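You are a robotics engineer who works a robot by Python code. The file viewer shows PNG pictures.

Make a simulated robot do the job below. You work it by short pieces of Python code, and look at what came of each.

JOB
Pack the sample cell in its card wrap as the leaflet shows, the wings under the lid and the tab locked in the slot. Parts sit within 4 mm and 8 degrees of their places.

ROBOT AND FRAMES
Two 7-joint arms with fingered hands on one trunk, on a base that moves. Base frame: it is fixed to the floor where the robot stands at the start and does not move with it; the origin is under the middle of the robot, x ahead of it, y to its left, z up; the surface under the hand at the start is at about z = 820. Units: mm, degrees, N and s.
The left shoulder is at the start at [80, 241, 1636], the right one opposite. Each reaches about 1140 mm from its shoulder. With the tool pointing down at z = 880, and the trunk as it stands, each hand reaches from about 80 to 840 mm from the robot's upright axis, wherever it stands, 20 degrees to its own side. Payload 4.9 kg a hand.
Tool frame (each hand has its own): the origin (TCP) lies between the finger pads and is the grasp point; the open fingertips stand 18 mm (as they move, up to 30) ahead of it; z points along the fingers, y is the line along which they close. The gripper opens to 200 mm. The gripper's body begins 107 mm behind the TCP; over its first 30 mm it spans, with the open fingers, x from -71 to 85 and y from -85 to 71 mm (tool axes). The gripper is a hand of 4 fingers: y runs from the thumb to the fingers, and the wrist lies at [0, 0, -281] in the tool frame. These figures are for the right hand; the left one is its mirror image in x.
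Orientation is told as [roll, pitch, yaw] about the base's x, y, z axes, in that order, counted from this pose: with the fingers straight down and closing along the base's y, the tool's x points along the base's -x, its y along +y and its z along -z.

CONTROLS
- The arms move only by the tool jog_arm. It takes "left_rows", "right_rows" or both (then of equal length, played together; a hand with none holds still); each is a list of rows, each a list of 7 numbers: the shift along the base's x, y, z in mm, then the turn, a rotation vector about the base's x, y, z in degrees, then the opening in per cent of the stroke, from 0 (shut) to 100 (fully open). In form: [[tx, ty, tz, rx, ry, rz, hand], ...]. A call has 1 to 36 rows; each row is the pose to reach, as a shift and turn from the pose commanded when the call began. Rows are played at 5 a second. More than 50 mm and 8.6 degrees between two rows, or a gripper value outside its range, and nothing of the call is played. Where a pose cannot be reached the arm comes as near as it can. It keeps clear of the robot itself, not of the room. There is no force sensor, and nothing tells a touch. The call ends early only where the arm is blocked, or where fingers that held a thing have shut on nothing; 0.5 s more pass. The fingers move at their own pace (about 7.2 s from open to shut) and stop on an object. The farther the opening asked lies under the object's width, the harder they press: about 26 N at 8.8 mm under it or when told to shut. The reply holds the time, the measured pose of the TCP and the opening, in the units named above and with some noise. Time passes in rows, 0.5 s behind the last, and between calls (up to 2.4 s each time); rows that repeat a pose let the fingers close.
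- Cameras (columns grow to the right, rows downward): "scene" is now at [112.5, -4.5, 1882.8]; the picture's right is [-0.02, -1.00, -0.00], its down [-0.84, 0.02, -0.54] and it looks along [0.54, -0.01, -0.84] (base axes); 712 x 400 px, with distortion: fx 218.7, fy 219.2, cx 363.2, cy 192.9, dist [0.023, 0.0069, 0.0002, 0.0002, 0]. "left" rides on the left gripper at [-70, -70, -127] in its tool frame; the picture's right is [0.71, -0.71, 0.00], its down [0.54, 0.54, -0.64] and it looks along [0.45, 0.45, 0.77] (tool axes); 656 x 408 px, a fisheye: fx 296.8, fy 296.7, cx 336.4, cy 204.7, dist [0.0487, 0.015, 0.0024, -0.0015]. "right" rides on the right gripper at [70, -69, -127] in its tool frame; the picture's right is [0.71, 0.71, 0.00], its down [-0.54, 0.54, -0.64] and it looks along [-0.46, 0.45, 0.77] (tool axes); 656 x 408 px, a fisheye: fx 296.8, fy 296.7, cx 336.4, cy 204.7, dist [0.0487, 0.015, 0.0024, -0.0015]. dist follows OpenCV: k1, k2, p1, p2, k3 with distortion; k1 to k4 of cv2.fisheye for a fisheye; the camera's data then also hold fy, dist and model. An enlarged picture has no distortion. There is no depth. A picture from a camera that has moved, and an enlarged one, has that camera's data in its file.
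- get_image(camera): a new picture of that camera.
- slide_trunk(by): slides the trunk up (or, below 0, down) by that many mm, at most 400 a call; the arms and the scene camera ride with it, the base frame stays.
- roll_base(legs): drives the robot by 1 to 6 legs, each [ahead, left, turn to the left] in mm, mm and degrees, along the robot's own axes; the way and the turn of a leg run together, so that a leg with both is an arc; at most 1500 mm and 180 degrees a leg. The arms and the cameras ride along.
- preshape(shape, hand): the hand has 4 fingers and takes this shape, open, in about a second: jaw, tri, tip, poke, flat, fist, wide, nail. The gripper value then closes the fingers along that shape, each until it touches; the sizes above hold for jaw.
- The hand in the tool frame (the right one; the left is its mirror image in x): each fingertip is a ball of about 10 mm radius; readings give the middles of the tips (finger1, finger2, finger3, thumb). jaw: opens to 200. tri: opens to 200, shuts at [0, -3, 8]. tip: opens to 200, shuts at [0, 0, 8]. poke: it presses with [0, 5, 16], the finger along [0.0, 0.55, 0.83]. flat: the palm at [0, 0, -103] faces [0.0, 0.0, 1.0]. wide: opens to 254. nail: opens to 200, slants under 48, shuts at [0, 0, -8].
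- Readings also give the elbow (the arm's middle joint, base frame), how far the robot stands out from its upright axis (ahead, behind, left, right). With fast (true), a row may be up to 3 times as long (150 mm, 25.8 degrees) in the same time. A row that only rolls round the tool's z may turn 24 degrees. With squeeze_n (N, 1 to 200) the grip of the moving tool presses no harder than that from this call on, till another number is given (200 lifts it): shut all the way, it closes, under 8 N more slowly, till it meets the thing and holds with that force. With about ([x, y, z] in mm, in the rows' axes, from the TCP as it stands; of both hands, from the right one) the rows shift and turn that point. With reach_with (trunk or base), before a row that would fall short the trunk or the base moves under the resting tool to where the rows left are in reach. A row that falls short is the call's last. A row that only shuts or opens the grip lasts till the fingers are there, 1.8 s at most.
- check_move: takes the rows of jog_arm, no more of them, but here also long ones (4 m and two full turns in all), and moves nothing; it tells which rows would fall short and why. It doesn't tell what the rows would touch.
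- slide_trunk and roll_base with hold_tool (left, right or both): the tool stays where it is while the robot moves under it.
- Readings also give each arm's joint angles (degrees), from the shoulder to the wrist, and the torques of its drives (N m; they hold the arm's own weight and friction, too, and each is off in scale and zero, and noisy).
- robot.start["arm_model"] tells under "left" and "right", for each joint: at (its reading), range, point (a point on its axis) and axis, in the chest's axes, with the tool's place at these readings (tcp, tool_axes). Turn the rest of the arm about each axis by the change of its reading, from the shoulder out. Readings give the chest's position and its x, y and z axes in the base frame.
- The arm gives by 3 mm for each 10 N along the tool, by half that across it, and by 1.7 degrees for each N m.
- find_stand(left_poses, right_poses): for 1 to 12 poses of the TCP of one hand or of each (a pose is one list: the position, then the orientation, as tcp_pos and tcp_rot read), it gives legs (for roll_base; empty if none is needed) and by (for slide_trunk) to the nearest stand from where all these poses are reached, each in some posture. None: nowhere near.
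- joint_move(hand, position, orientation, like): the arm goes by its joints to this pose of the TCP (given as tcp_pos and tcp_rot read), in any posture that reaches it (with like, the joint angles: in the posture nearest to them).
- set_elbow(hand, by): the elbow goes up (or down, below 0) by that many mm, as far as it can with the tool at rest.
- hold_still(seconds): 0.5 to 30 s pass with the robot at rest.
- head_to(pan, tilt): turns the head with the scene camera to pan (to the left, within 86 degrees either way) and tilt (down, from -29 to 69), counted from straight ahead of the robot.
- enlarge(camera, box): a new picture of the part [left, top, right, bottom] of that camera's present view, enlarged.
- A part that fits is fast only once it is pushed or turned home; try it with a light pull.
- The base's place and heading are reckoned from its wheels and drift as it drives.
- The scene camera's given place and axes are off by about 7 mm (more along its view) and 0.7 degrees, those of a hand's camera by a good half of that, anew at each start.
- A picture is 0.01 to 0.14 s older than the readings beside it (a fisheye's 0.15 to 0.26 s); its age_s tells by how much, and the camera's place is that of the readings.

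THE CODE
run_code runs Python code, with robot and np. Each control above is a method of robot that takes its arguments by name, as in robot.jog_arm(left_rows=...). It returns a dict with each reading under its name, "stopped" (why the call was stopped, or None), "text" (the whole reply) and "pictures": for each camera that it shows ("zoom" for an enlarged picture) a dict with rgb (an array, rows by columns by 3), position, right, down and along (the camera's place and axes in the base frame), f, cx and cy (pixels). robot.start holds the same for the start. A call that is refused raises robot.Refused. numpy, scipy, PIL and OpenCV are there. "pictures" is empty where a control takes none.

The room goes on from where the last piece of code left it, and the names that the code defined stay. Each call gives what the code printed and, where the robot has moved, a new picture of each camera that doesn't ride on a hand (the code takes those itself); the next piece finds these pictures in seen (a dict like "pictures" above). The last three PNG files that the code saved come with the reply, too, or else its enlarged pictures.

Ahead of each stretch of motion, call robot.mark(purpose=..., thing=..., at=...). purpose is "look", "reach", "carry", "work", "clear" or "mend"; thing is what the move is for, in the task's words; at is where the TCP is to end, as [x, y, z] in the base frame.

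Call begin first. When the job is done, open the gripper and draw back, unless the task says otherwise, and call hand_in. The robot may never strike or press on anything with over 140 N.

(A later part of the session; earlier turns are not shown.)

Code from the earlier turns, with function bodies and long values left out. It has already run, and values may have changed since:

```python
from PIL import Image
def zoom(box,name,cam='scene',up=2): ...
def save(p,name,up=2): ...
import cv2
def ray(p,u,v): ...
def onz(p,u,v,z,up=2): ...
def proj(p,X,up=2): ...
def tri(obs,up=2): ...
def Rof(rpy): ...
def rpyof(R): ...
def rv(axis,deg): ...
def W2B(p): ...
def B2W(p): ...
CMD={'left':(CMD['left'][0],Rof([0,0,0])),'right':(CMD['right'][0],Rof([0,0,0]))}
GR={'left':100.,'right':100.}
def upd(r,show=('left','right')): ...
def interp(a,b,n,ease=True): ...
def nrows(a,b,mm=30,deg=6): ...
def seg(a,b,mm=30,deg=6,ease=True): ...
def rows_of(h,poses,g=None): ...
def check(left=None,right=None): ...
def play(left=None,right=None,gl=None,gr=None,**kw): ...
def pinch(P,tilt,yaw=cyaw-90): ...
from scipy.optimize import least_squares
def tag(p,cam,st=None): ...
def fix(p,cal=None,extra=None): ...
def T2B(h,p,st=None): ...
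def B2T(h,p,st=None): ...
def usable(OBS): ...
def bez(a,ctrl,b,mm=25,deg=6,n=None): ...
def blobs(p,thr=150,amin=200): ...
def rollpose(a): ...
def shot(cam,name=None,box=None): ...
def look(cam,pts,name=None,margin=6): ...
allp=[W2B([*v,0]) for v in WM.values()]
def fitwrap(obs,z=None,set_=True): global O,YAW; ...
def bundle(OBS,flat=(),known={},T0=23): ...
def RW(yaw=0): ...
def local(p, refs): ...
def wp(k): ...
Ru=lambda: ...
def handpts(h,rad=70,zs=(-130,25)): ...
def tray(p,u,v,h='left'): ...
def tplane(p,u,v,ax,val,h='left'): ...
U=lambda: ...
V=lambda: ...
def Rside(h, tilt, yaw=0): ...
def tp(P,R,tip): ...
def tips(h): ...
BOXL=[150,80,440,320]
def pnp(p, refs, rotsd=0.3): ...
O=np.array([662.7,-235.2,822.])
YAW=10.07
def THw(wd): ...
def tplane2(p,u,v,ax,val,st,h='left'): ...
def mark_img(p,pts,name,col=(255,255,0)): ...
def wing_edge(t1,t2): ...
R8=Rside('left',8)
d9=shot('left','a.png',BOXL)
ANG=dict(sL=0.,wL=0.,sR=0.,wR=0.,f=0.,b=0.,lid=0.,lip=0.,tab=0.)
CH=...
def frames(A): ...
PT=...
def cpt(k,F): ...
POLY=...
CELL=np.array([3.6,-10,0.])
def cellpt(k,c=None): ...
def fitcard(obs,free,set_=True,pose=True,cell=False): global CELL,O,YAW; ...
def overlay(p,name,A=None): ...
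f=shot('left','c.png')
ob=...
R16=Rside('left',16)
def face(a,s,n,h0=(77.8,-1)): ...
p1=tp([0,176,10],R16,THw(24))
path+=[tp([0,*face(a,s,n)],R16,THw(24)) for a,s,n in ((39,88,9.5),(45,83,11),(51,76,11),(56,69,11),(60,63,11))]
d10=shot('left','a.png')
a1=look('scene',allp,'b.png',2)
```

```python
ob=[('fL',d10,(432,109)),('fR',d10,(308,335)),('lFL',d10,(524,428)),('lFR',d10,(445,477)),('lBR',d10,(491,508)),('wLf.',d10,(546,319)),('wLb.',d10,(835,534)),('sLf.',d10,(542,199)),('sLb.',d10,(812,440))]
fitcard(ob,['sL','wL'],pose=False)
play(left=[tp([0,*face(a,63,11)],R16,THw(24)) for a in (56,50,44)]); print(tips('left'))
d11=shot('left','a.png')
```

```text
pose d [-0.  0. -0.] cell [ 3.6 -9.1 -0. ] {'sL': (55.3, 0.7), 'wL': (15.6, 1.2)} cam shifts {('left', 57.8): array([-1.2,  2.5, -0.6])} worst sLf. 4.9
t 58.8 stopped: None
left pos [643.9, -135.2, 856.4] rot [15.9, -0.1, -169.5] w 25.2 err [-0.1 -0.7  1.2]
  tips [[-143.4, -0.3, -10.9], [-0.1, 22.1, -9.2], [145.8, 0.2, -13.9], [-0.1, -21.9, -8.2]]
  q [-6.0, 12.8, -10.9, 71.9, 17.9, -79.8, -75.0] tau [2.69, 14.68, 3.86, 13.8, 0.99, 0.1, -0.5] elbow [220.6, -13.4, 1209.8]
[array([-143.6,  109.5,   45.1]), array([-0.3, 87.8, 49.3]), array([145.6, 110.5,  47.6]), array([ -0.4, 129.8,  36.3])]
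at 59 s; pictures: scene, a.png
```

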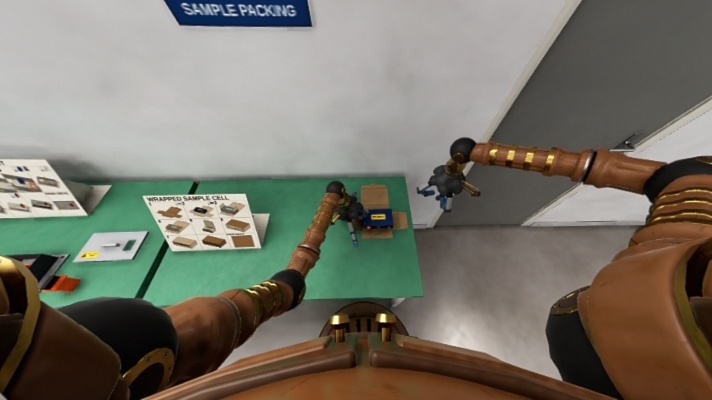

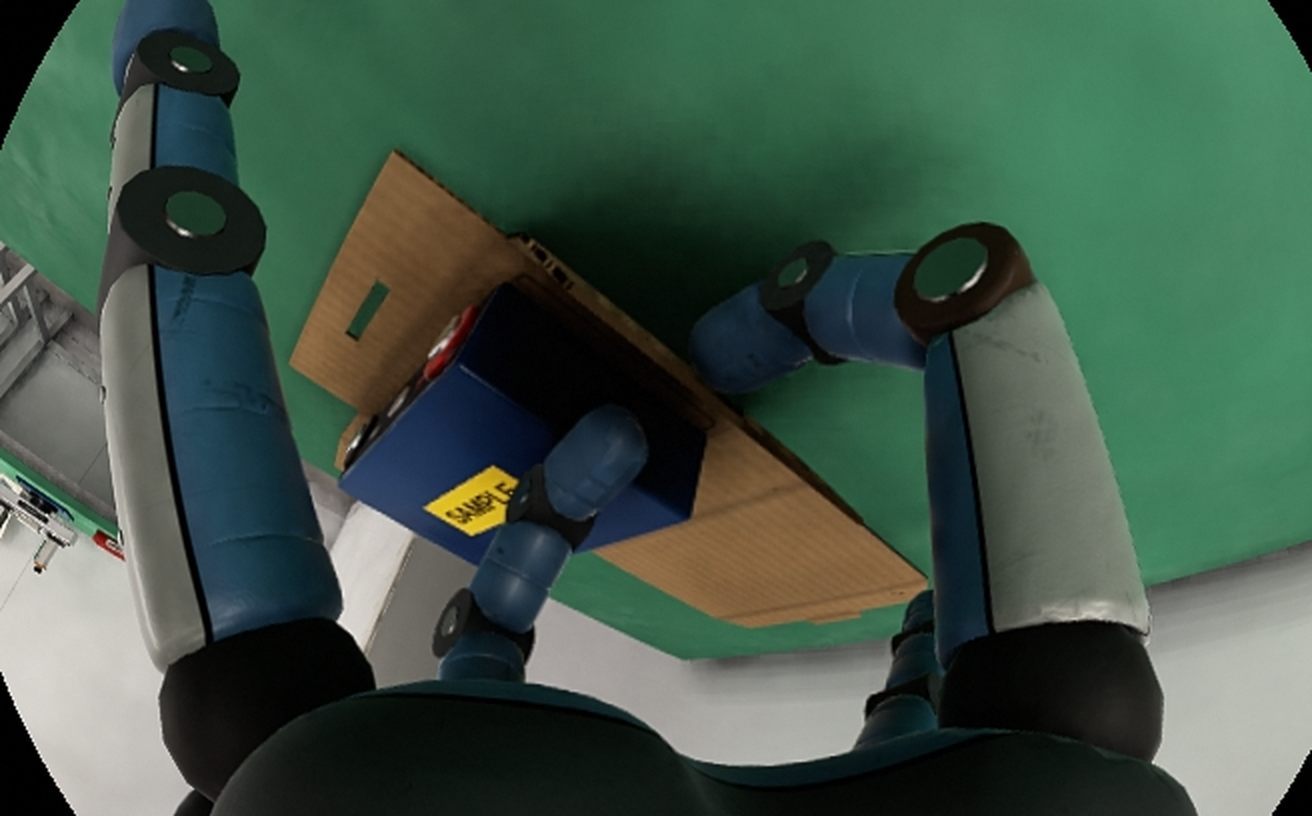

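```python
ob=[('fL',d11,(394,151)),('fR',d11,(289,364)),('lFL',d11,(494,466)),('lFR',d11,(424,506)),('lBR',d11,(473,536)),('wLf.',d11,(572,286)),('wLb.',d11,(864,523)),('sLf.',d11,(524,235))]
fitcard(ob,['sL','wL'],pose=False)
play(left=[tp([0,*face(a,s,11)],R16,THw(24)) for a,s in ((40,64),(35,66),(30,67))]); print(tips('left'))
d12=shot('left','a.png')
```

```text
pose d [-0.  0.  0.] cell [ 3.6 -9.1 -0. ] {'sL': (43.7, 0.8), 'wL': (6.1, 1.4)} cam shifts {('left', 58.8): array([-0.9,  1.5, -0.1])} worst lFR 1.5
t 59.6 stopped: None
left pos [642.0, -124.1, 841.9] rot [15.9, -0.1, -169.5] w 25.2 err [-0.1  0.  -1.4]
  tips [[-143.4, -0.3, -10.9], [-0.1, 22.1, -9.2], [145.8, 0.2, -13.9], [-0.1, -21.9, -8.2]]
  q [-5.2, 12.8, -10.6, 70.1, 18.0, -78.5, -76.6] tau [2.38, 14.31, 4.16, 12.83, 0.87, 0.21, -0.55] elbow [221.7, -11.7, 1208.2]
[array([-143.5,  120.8,   30.6]), array([-0.2, 99.1, 34.8]), array([145.7, 121.7,  33.1]), array([ -0.3, 141.1,  21.8])]
at 60 s; pictures: scene, a.png
```

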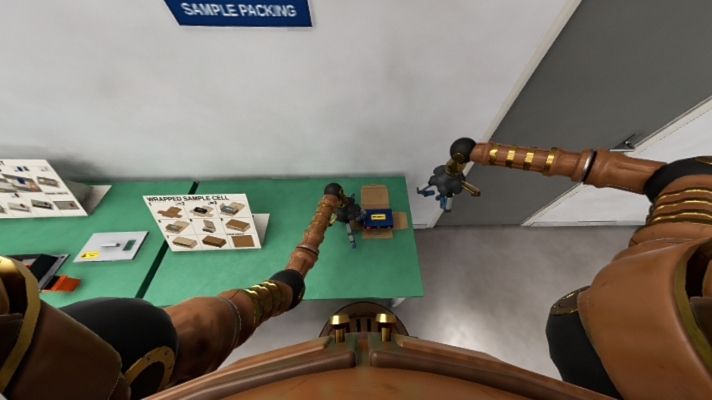

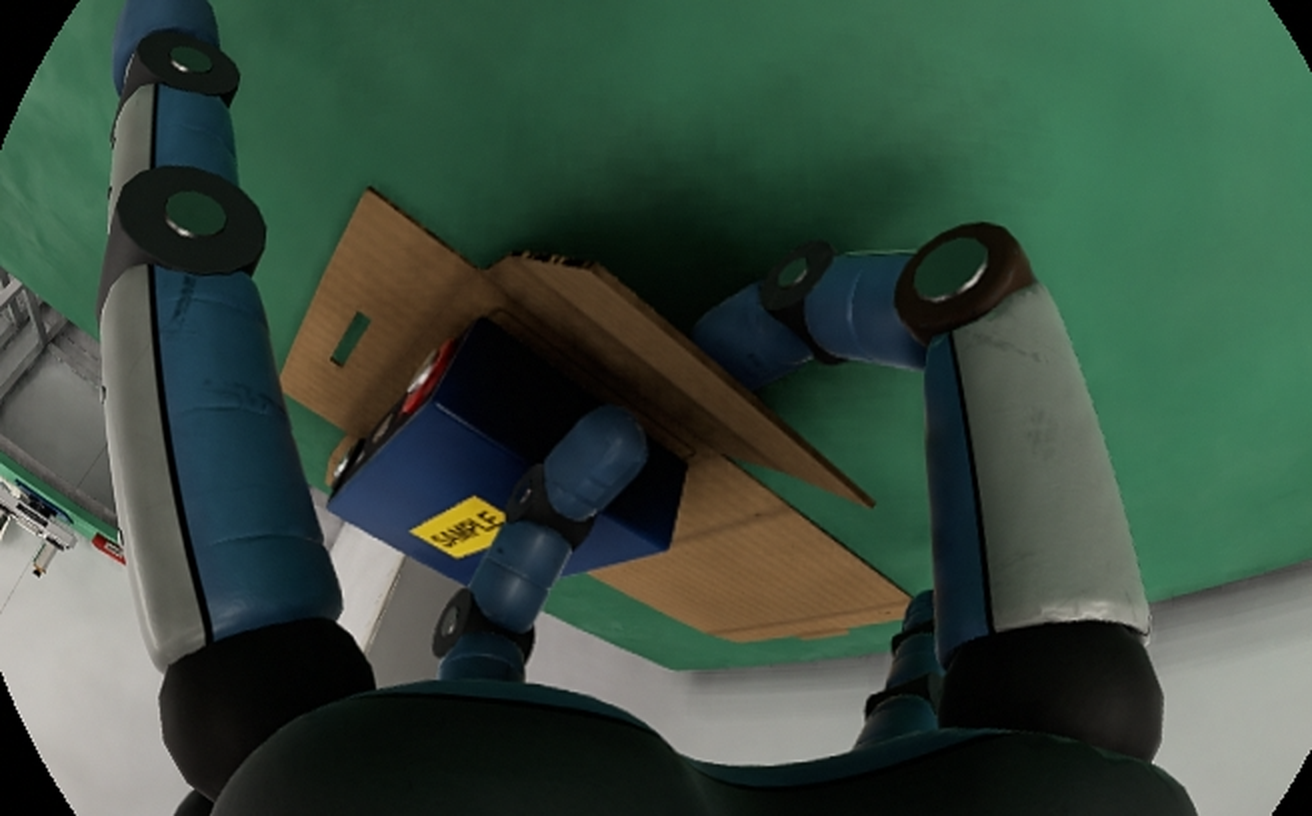

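```python
z12=shot('left','a.png',[130,85,450,290])
ob=[('fL',d12,(369,188)),('lFL',d12,(475,496)),('lFR',d12,(409,529)),('lBR',d12,(459,559)),('wLf',d12,(592,268)),('wLb',d12,(873,508)),('sLf',d12,(514,256)),('bFL',d12,(482,270)),('bBL',d12,(721,454))]
fitcard(ob,['sL','wL'],pose=False)
F=frames(ANG); p,e,sd,nn,L=F['wL']; t=tips('left')[3]; print((t-p)@e,(t-p)@nn)
z13=look('right',[W2B([u,v,w]) for u in(-60,60) for v in(70,170) for w in(0,70)],'b.png')
```

```text
pose d [ 0.  0. -0.] cell [ 3.6 -9.1 -0. ] {'sL': (31.3, 0.8), 'wL': (5.6, 1.4)} cam shifts {('left', 59.6): array([ 0.1,  3.5, -3.5])} worst lFR 1.6
23.31857273612165 -15.730363633345783
at 60 s; pictures: a.png, b.png
```

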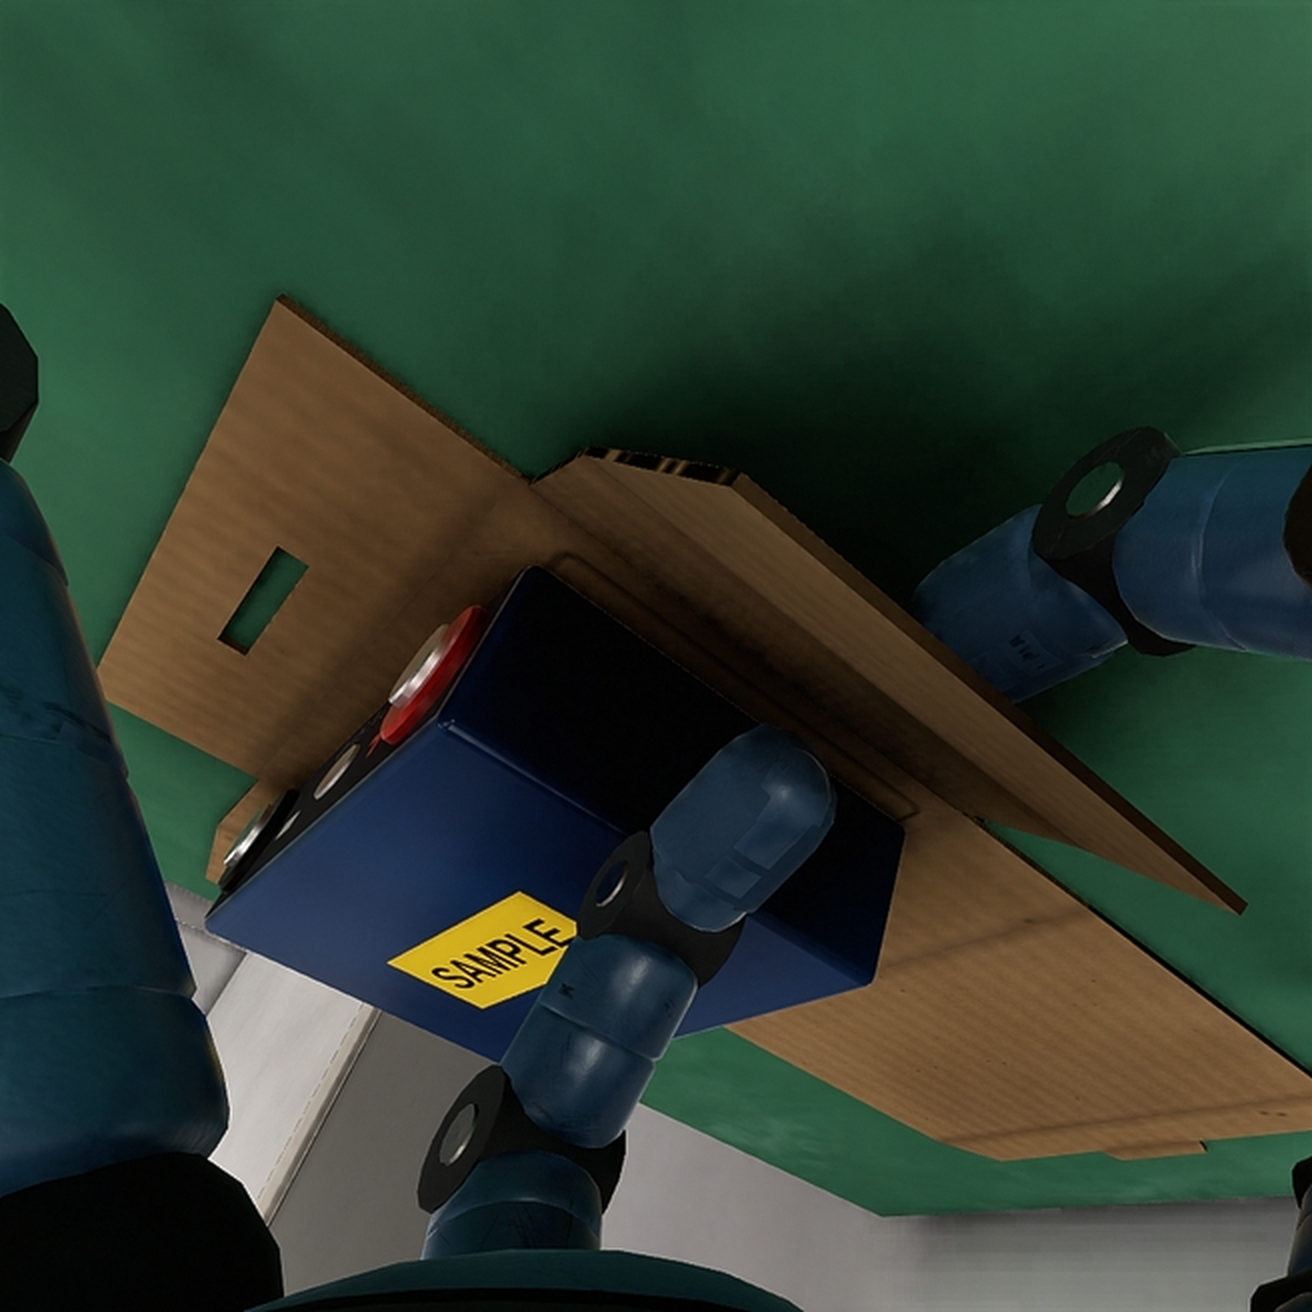

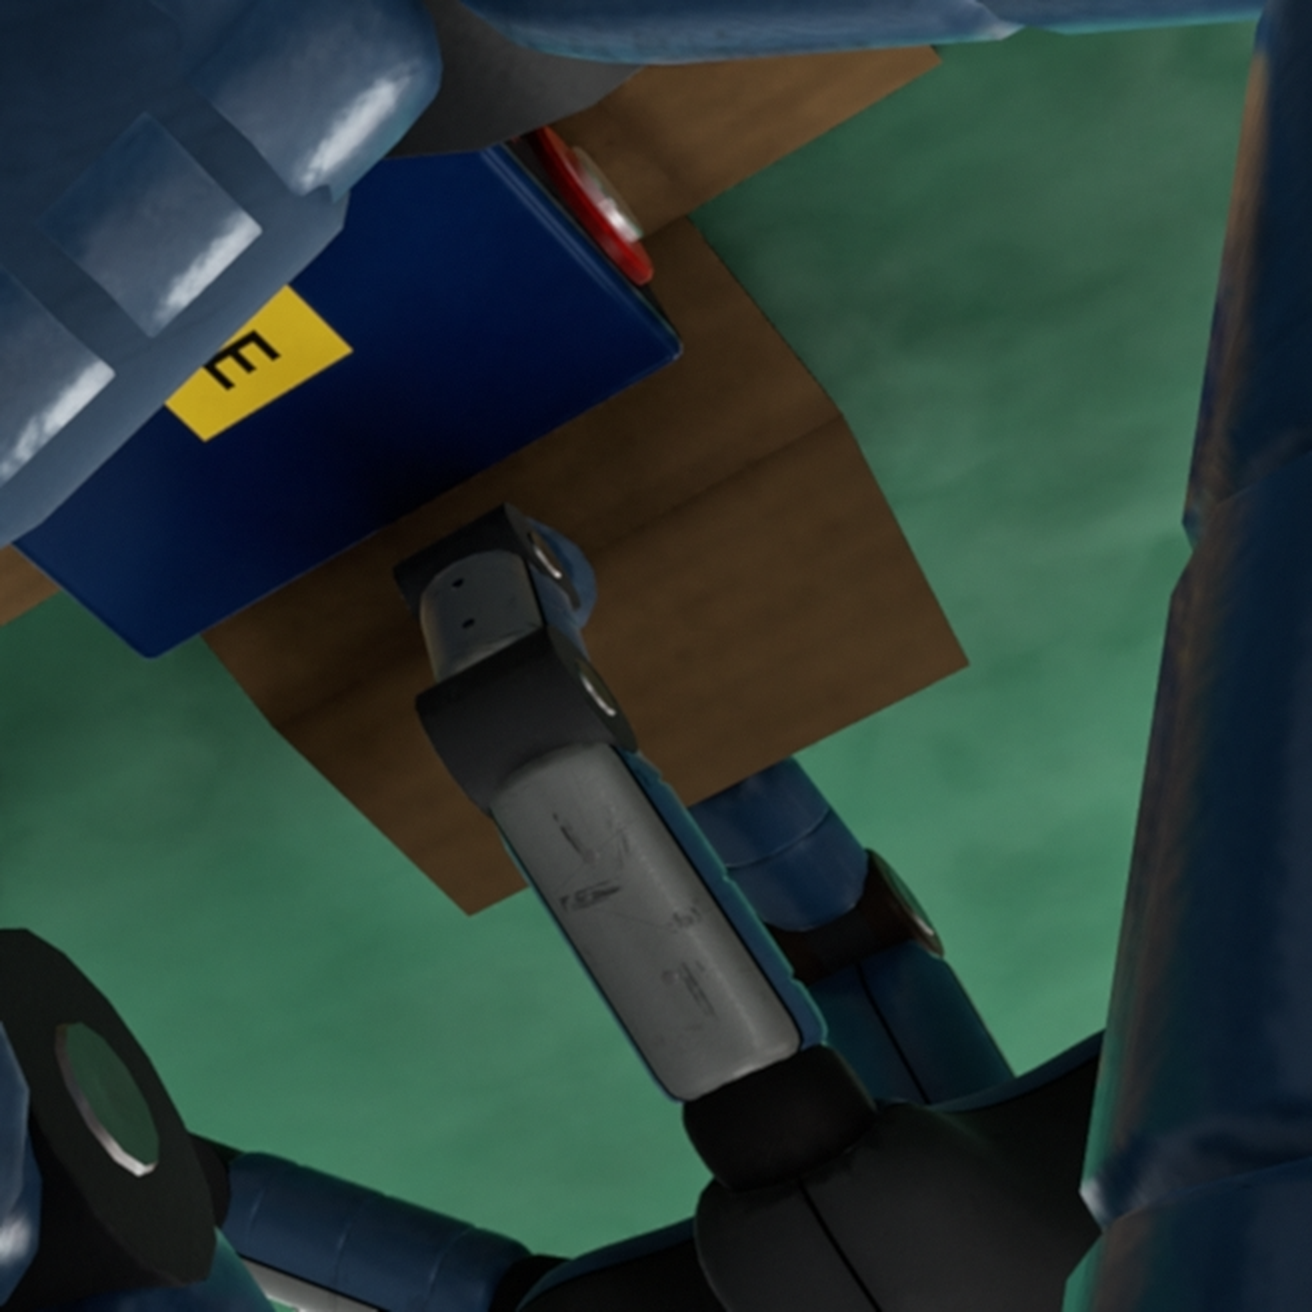

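```python
def settle(show=()):
    r=robot.hold_still(seconds=0.5); upd(r,show)
settle(['left']); print(tips('left'))
z12=shot('left','a.png',[130,85,450,290])
z13=look('right',[W2B([u,v,w]) for u in(-60,60) for v in(70,170) for w in(0,70)],'b.png')
```

```text
t 60.1 stopped: None
left pos [641.9, -124.3, 842.1] rot [15.9, 0.0, -169.5] w 25.2 err [-0.2 -0.2 -1.2]
  tips [[-143.4, -0.3, -10.9], [-0.1, 22.1, -9.2], [145.8, 0.2, -13.9], [-0.1, -21.9, -8.2]]
  q [-5.3, 12.8, -10.6, 70.2, 18.0, -78.5, -76.5] tau [2.34, 14.2, 4.4, 12.25, 0.91, 0.08, -0.47] elbow [221.7, -11.7, 1208.2]
[array([-143.7,  120.6,   30.5]), array([-0.3, 98.9, 35. ]), array([145.5, 121.5,  33.5]), array([ -0.4, 140.9,  22. ])]
at 60 s; pictures: scene, a.png, b.png
```

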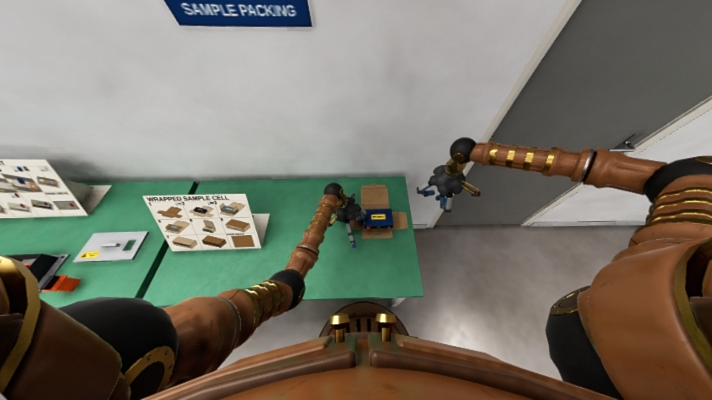

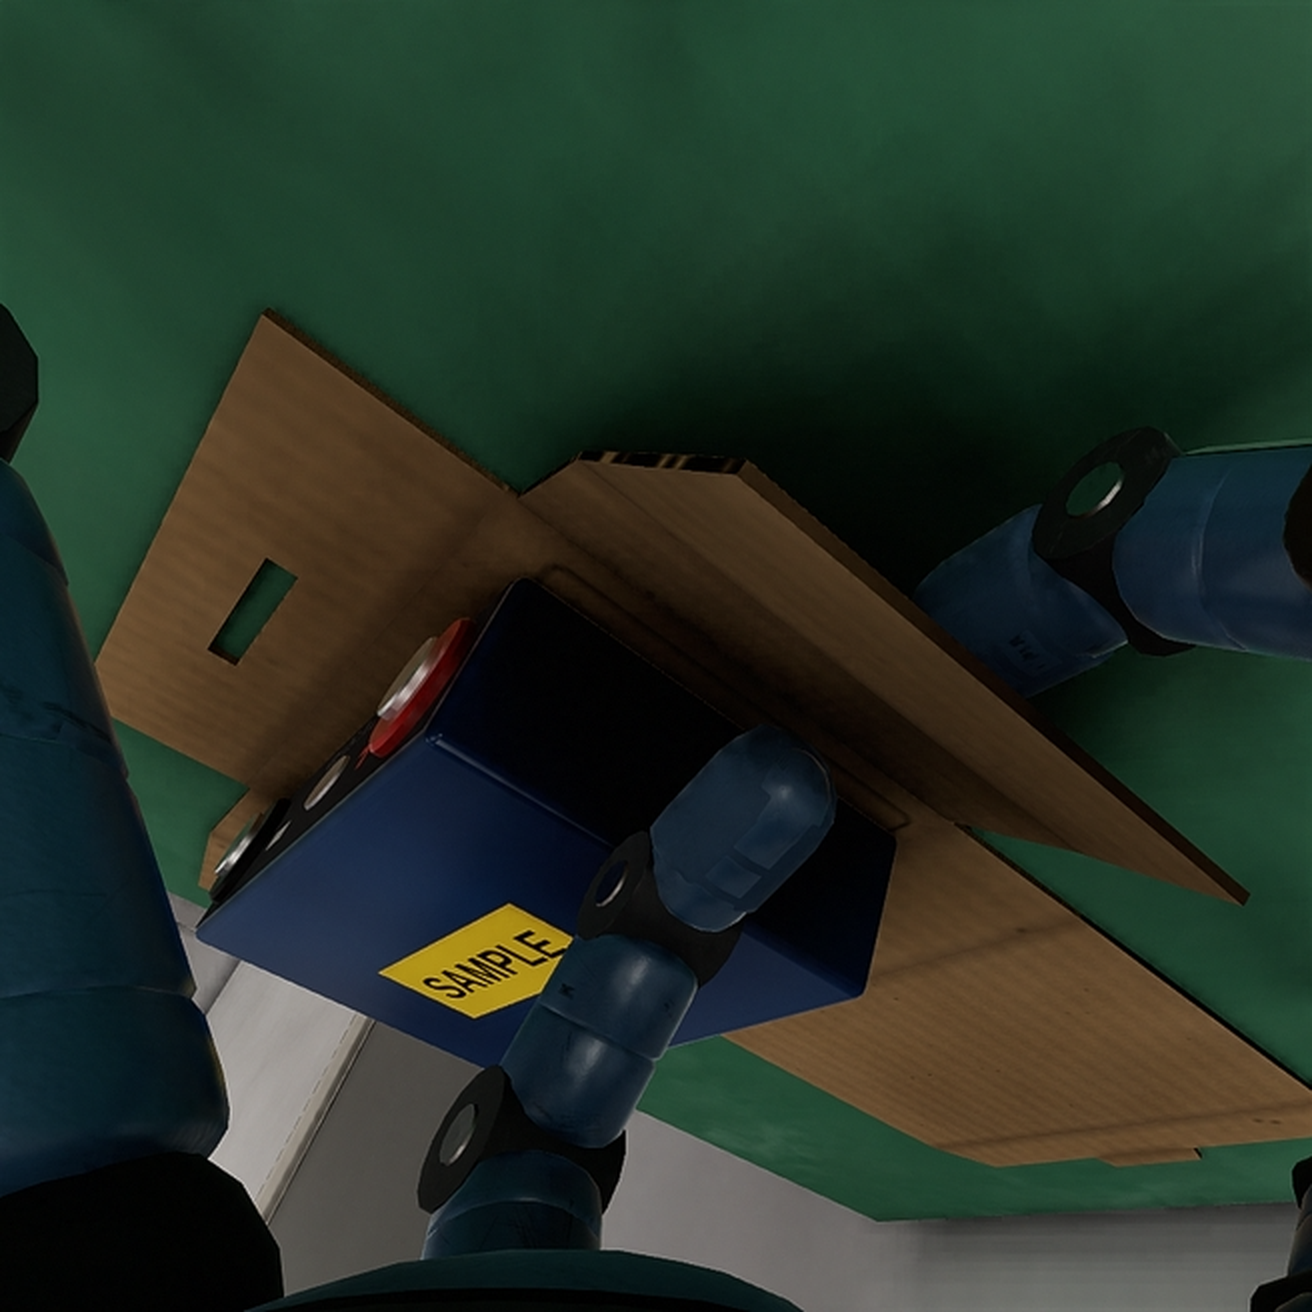

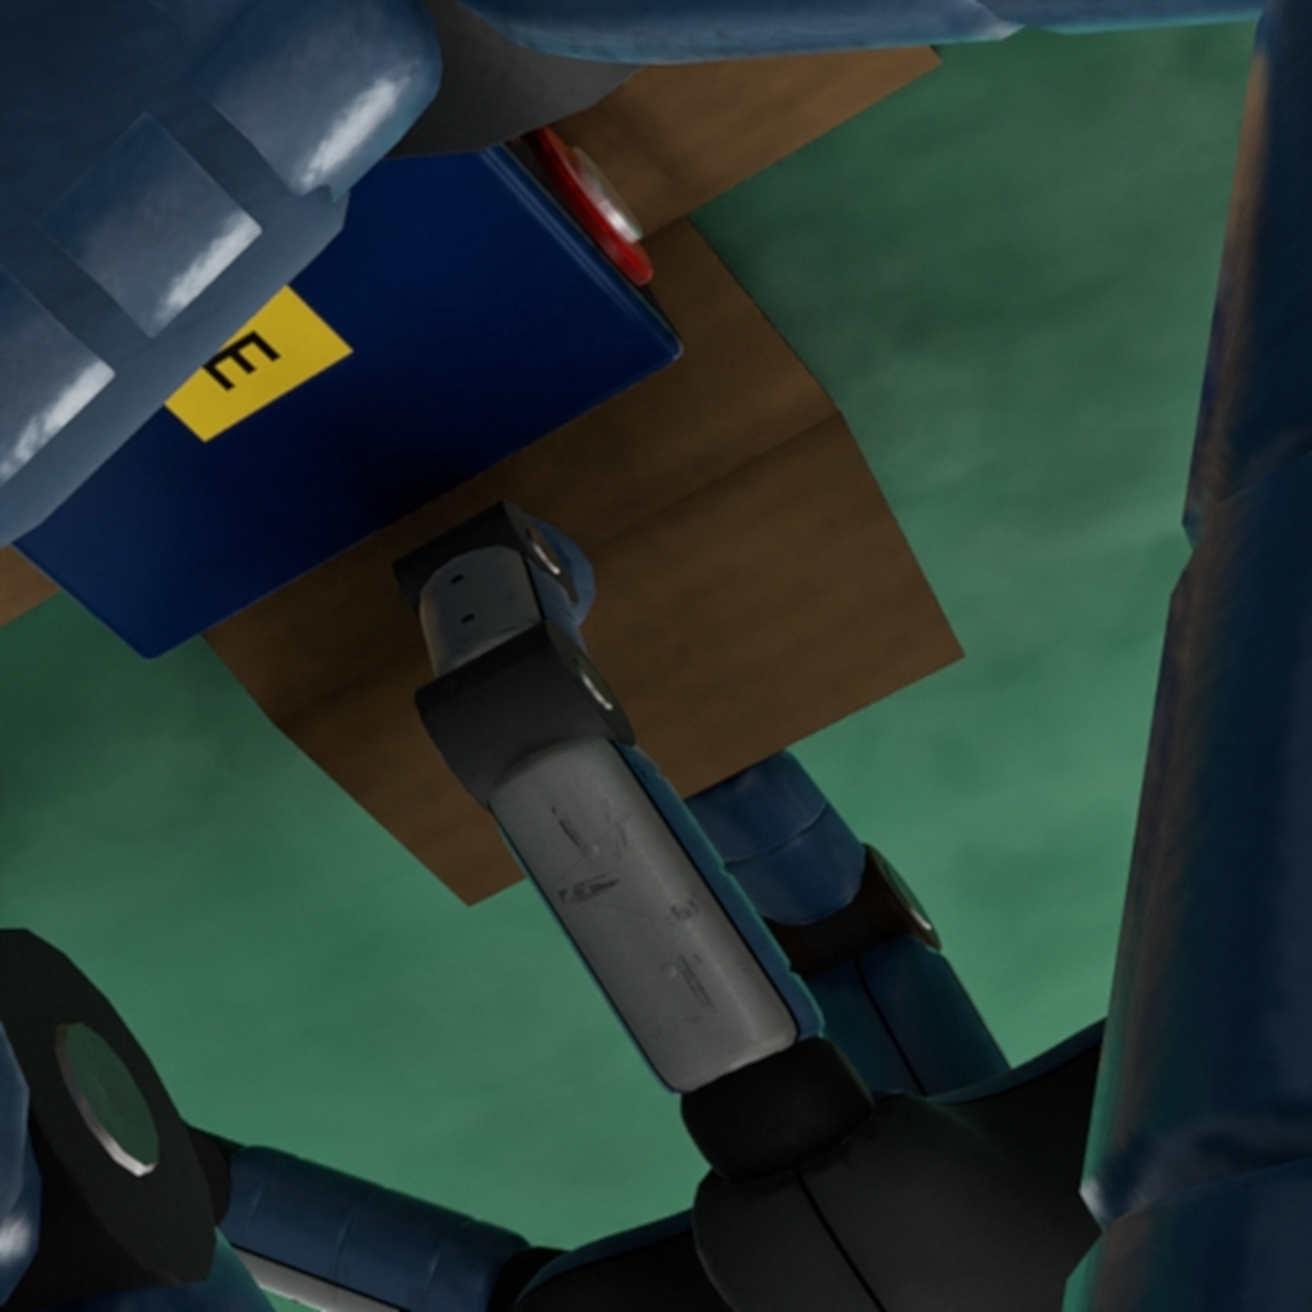

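```python
ob=[('fL',z12,(263,315)),('lFL',z12,(511,904)),('lFR',z12,(379,974)),('lBR',z12,(473,1019)),('wLf',z12,(737,473)),('wLb',z12,(1244,906)),('sLf',z12,(581,460)),('bFL',z12,(519,497)),('bBL',z12,(952,822)),
('wLf',z13,(966,655)),('wLb',z13,(469,907)),('sLf',z13,(841,409)),('bFL',z13,(690,216)),('fL',z13,(943,62)),('lFL',z13,(354,351)),('lBL',z13,(205,442))]
fitcard(ob,['sL','wL'],pose=False)
F=frames(ANG); p,e,sd,nn,L=F['wL']; t=tips('left')[3]; print((t-p)@e,(t-p)@nn)
```

```text
pose d [0. 0. 0.] cell [ 3.6 -9.1 -0. ] {'sL': (28.5, 0.5), 'wL': (5.7, 1.0)} cam shifts {('left', 60.1): array([-0.2,  1.6, -0.6]), ('right', 60.1): array([ 0.3, -0.6,  0.7])} worst fL 1.8
24.134425879617687 -12.388315212629925
at 60 s; pictures: none, as the robot has not moved
```

```python
path=[tp([0,*face(a,s,11)],R16,THw(24)) for a,s in ((35,66),(44,64),(54,63),(64,62),(74,62),(84,62),(94,62),(104,62))]
h2=face(104,41.2,0)+[0,1]
path+=[tp([0,*face(a,21,11,h2)],R16,THw(24)) for a in (118,132,146,160,172)]
path+=[tp([0,h2[0]-21,51],R16,THw(24)),tp([0,h2[0]-21,49.5],R16,THw(24))]
print([B2W(p[0]+p[1]@THw(24)) for p in path][-8:])
robot.mark(purpose='work',thing='left wing',at=list(path[-1][0]))
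play(left=path); settle(['left']); print(tips('left'))
d13=shot('left','a.png',[130,85,450,290])
a1=look('scene',allp,'b.png',2)
```

```text
[array([-0. , 73.5, 61.8]), array([ 0. , 67.7, 63.7]), array([ 0. , 62. , 62.9]), array([-0. , 56.6, 60.8]), array([ 0. , 51.9, 57.5]), array([-0. , 48.6, 53.8]), array([-0. , 46.8, 51. ]), array([-0. , 46.8, 49.5])]
t 63.6 stopped: None
left pos [658.2, -214.9, 872.1] rot [15.5, -0.1, -169.5] w 25.0 err [-1.   2.2  2.3]
  tips [[-143.4, -0.3, -10.9], [-0.1, 22.1, -9.2], [145.8, 0.2, -13.9], [-0.1, -20.1, -10.2]]
  q [-12.6, 16.8, -13.9, 69.2, 18.1, -78.6, -65.5] tau [-1.01, 14.83, 2.21, 11.18, 1.7, 1.81, -0.44] elbow [250.3, -32.0, 1220.1]
t 64.1 stopped: None
left pos [659.1, -216.1, 873.9] rot [15.5, -0.1, -169.5] w 24.8 err [-0.1  1.   4.1]
  tips [[-143.4, -0.3, -10.9], [-0.1, 22.1, -9.2], [145.8, 0.2, -13.9], [0.5, -21.0, -8.9]]
  q [-12.7, 16.8, -13.9, 69.2, 18.1, -78.6, -65.5] tau [-0.72, 14.0, 2.34, 9.92, 1.32, 1.57, -0.63] elbow [250.3, -30.9, 1219.9]
[array([-143.3,   27.1,   62.6]), array([ 0.1,  5.4, 66.7]), array([145.9,  28. ,  65.1]), array([ 0.6, 46.8, 54.9])]
at 64 s; pictures: scene, a.png, b.png
```

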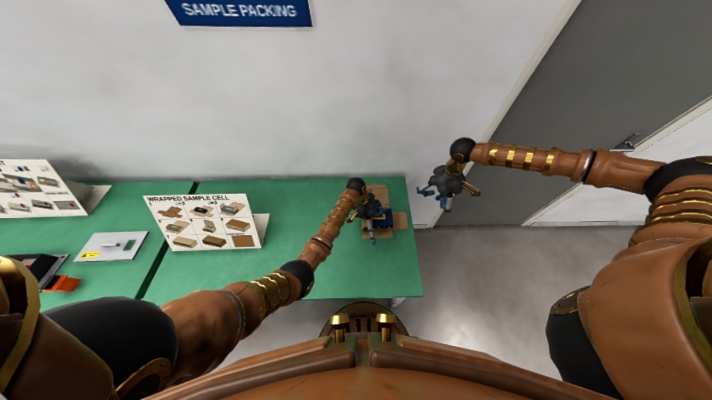

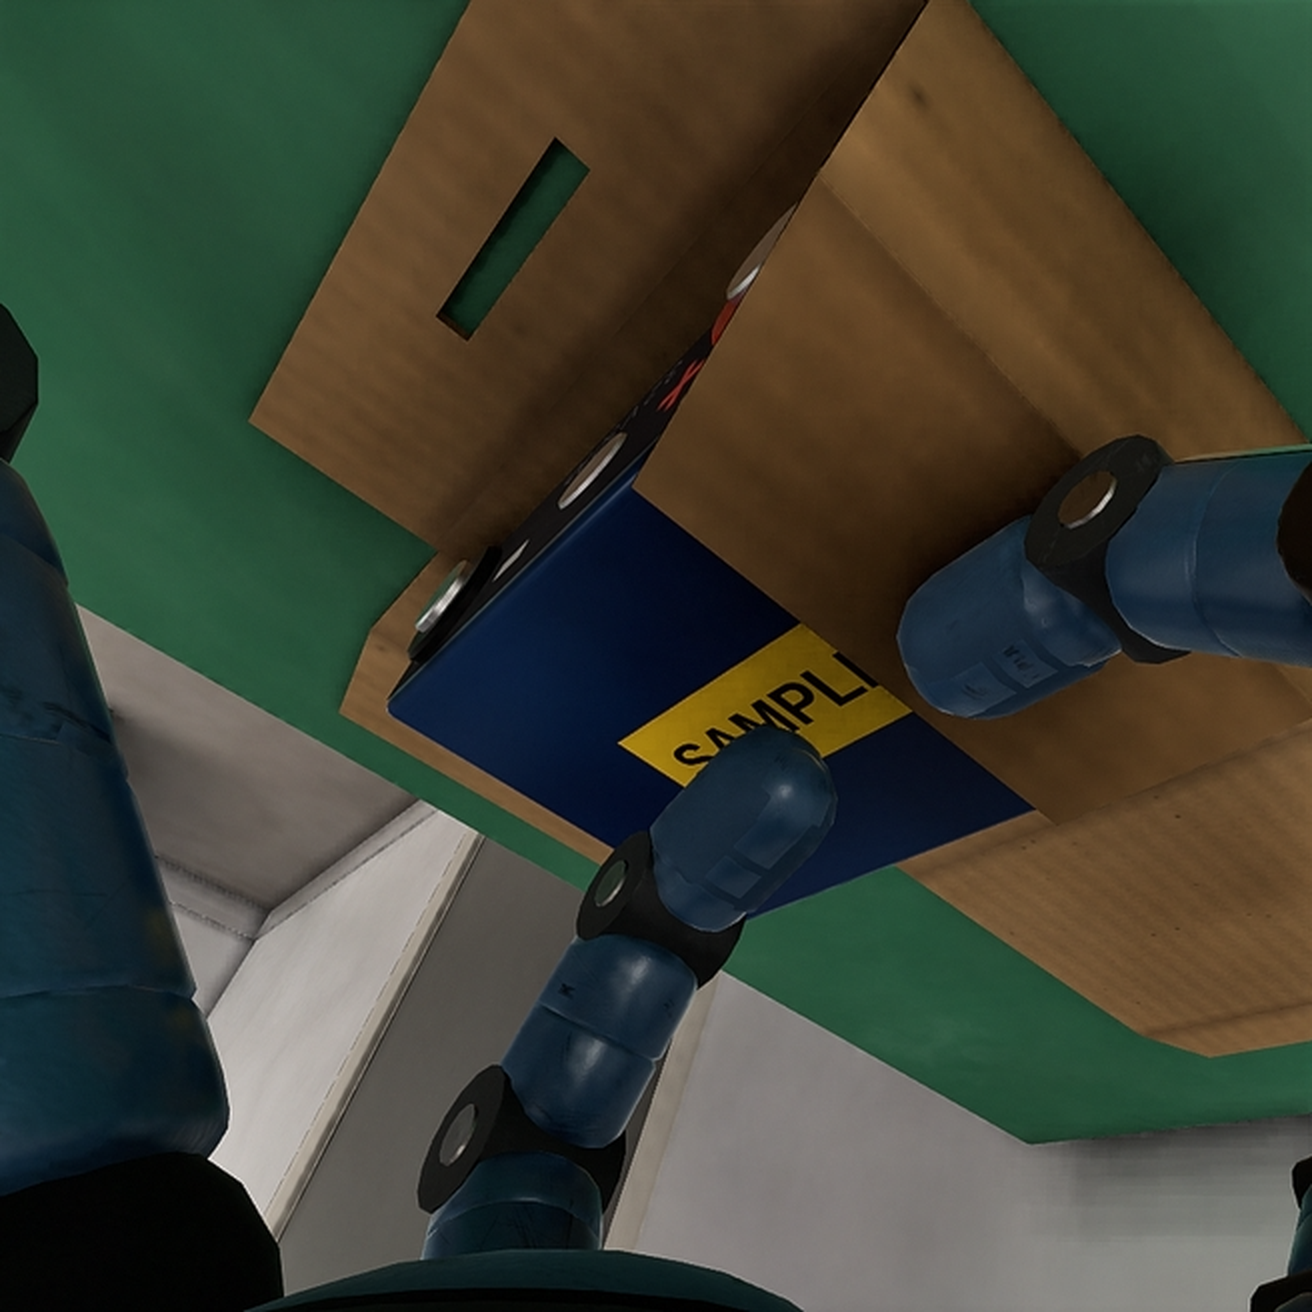

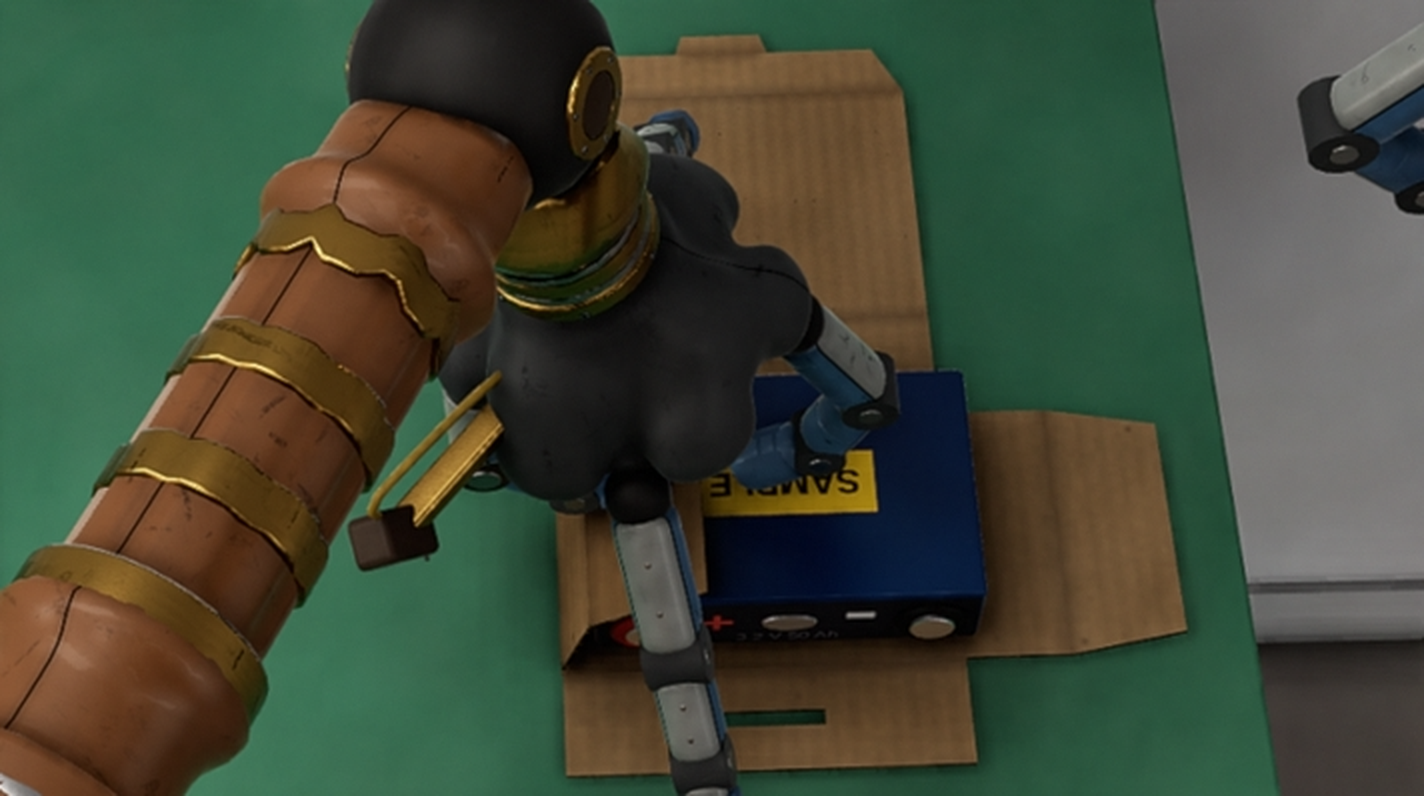

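```python
ob=[('fL',a1,(567,777)),('fR',a1,(977,762)),('bFR',a1,(967,657)),('wRf',a1,(1187,630)),('wRb',a1,(1155,423)),('lipR',a1,(871,49)),('lFR',a1,(878,511)),('wLf-',a1,(707,591)),('sLf-',a1,(587,624)),
('fR',d13,(248,421)),('bFR',d13,(437,551)),('slot4',d13,(555,137)),('slot3',d13,(591,170)),('wLf-',d13,(632,487)),('sLf-',d13,(819,173)),('wLb-',d13,(1055,825)),('lFR',d13,(617,743))]
ANG.update(sL=100,wL=80); fitcard(ob,['sL','wL'])
tgt=tp([0,135,110],R16,THw(24))
path=bez(CMD['left'],[tp([0,55,75],R16,THw(24))[0],tp([0,105,80],R16,THw(24))[0]],tgt,mm=13)
robot.mark(purpose='clear',thing='left wing',at=list(tgt[0]))
play(left=path)
robot.mark(purpose='reach',thing='right wing',at=list(W2B([3,-160,20])))
r=robot.preshape(shape='nail',hand='right'); upd(r,['right']); GR['right']=100
d14=shot('left','a.png')
a1=look('scene',allp,'b.png',2); a2=look('right',allp,'c.png',10)
```

```text
pose d [-0.1  0.3 -0. ] cell [ 3.6 -9.1 -0. ] {'sL': (106.2, 0.5), 'wL': (60.3, 0.7)} cam shifts {('scene', 64.1): array([ 0.2, -0.2,  0.2]), ('left', 64.1): array([-1.6,  1.3, -0.8])} worst sLf- 1.9
t 66.4 stopped: None
left pos [642.1, -130.1, 930.6] rot [15.9, 0.0, -169.7] w 25.0 err [-1.1 -0.   0.3]
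  tips [[-143.4, -0.3, -10.9], [-0.1, 22.1, -9.2], [145.8, 0.2, -13.9], [0.2, -22.0, -8.0]]
  q [-5.0, 11.5, -10.9, 84.0, 17.4, -90.4, -72.6] tau [3.26, 14.74, 4.77, 13.69, 0.81, 0.1, -0.61] elbow [211.5, -8.4, 1205.7]
t 67.3 stopped: None
right pos [684.3, -488.9, 1085.7] rot [0.0, 0.1, 9.7] w 191.1 err [-0.5 -0.4  0.3]
  tips [[137.8, 0.2, -6.4], [0.2, 105.5, 9.2], [-138.2, 0.3, -6.7], [0.7, -108.2, 9.2]]
  q [60.6, 79.3, -116.7, 106.6, 70.8, -68.2, -37.7] tau [0.93, 24.06, 12.37, 1.37, 0.14, 0.15, 0.19] elbow [468.8, -802.1, 1533.2]
at 67 s; pictures: scene, a.png, b.png, c.png
```

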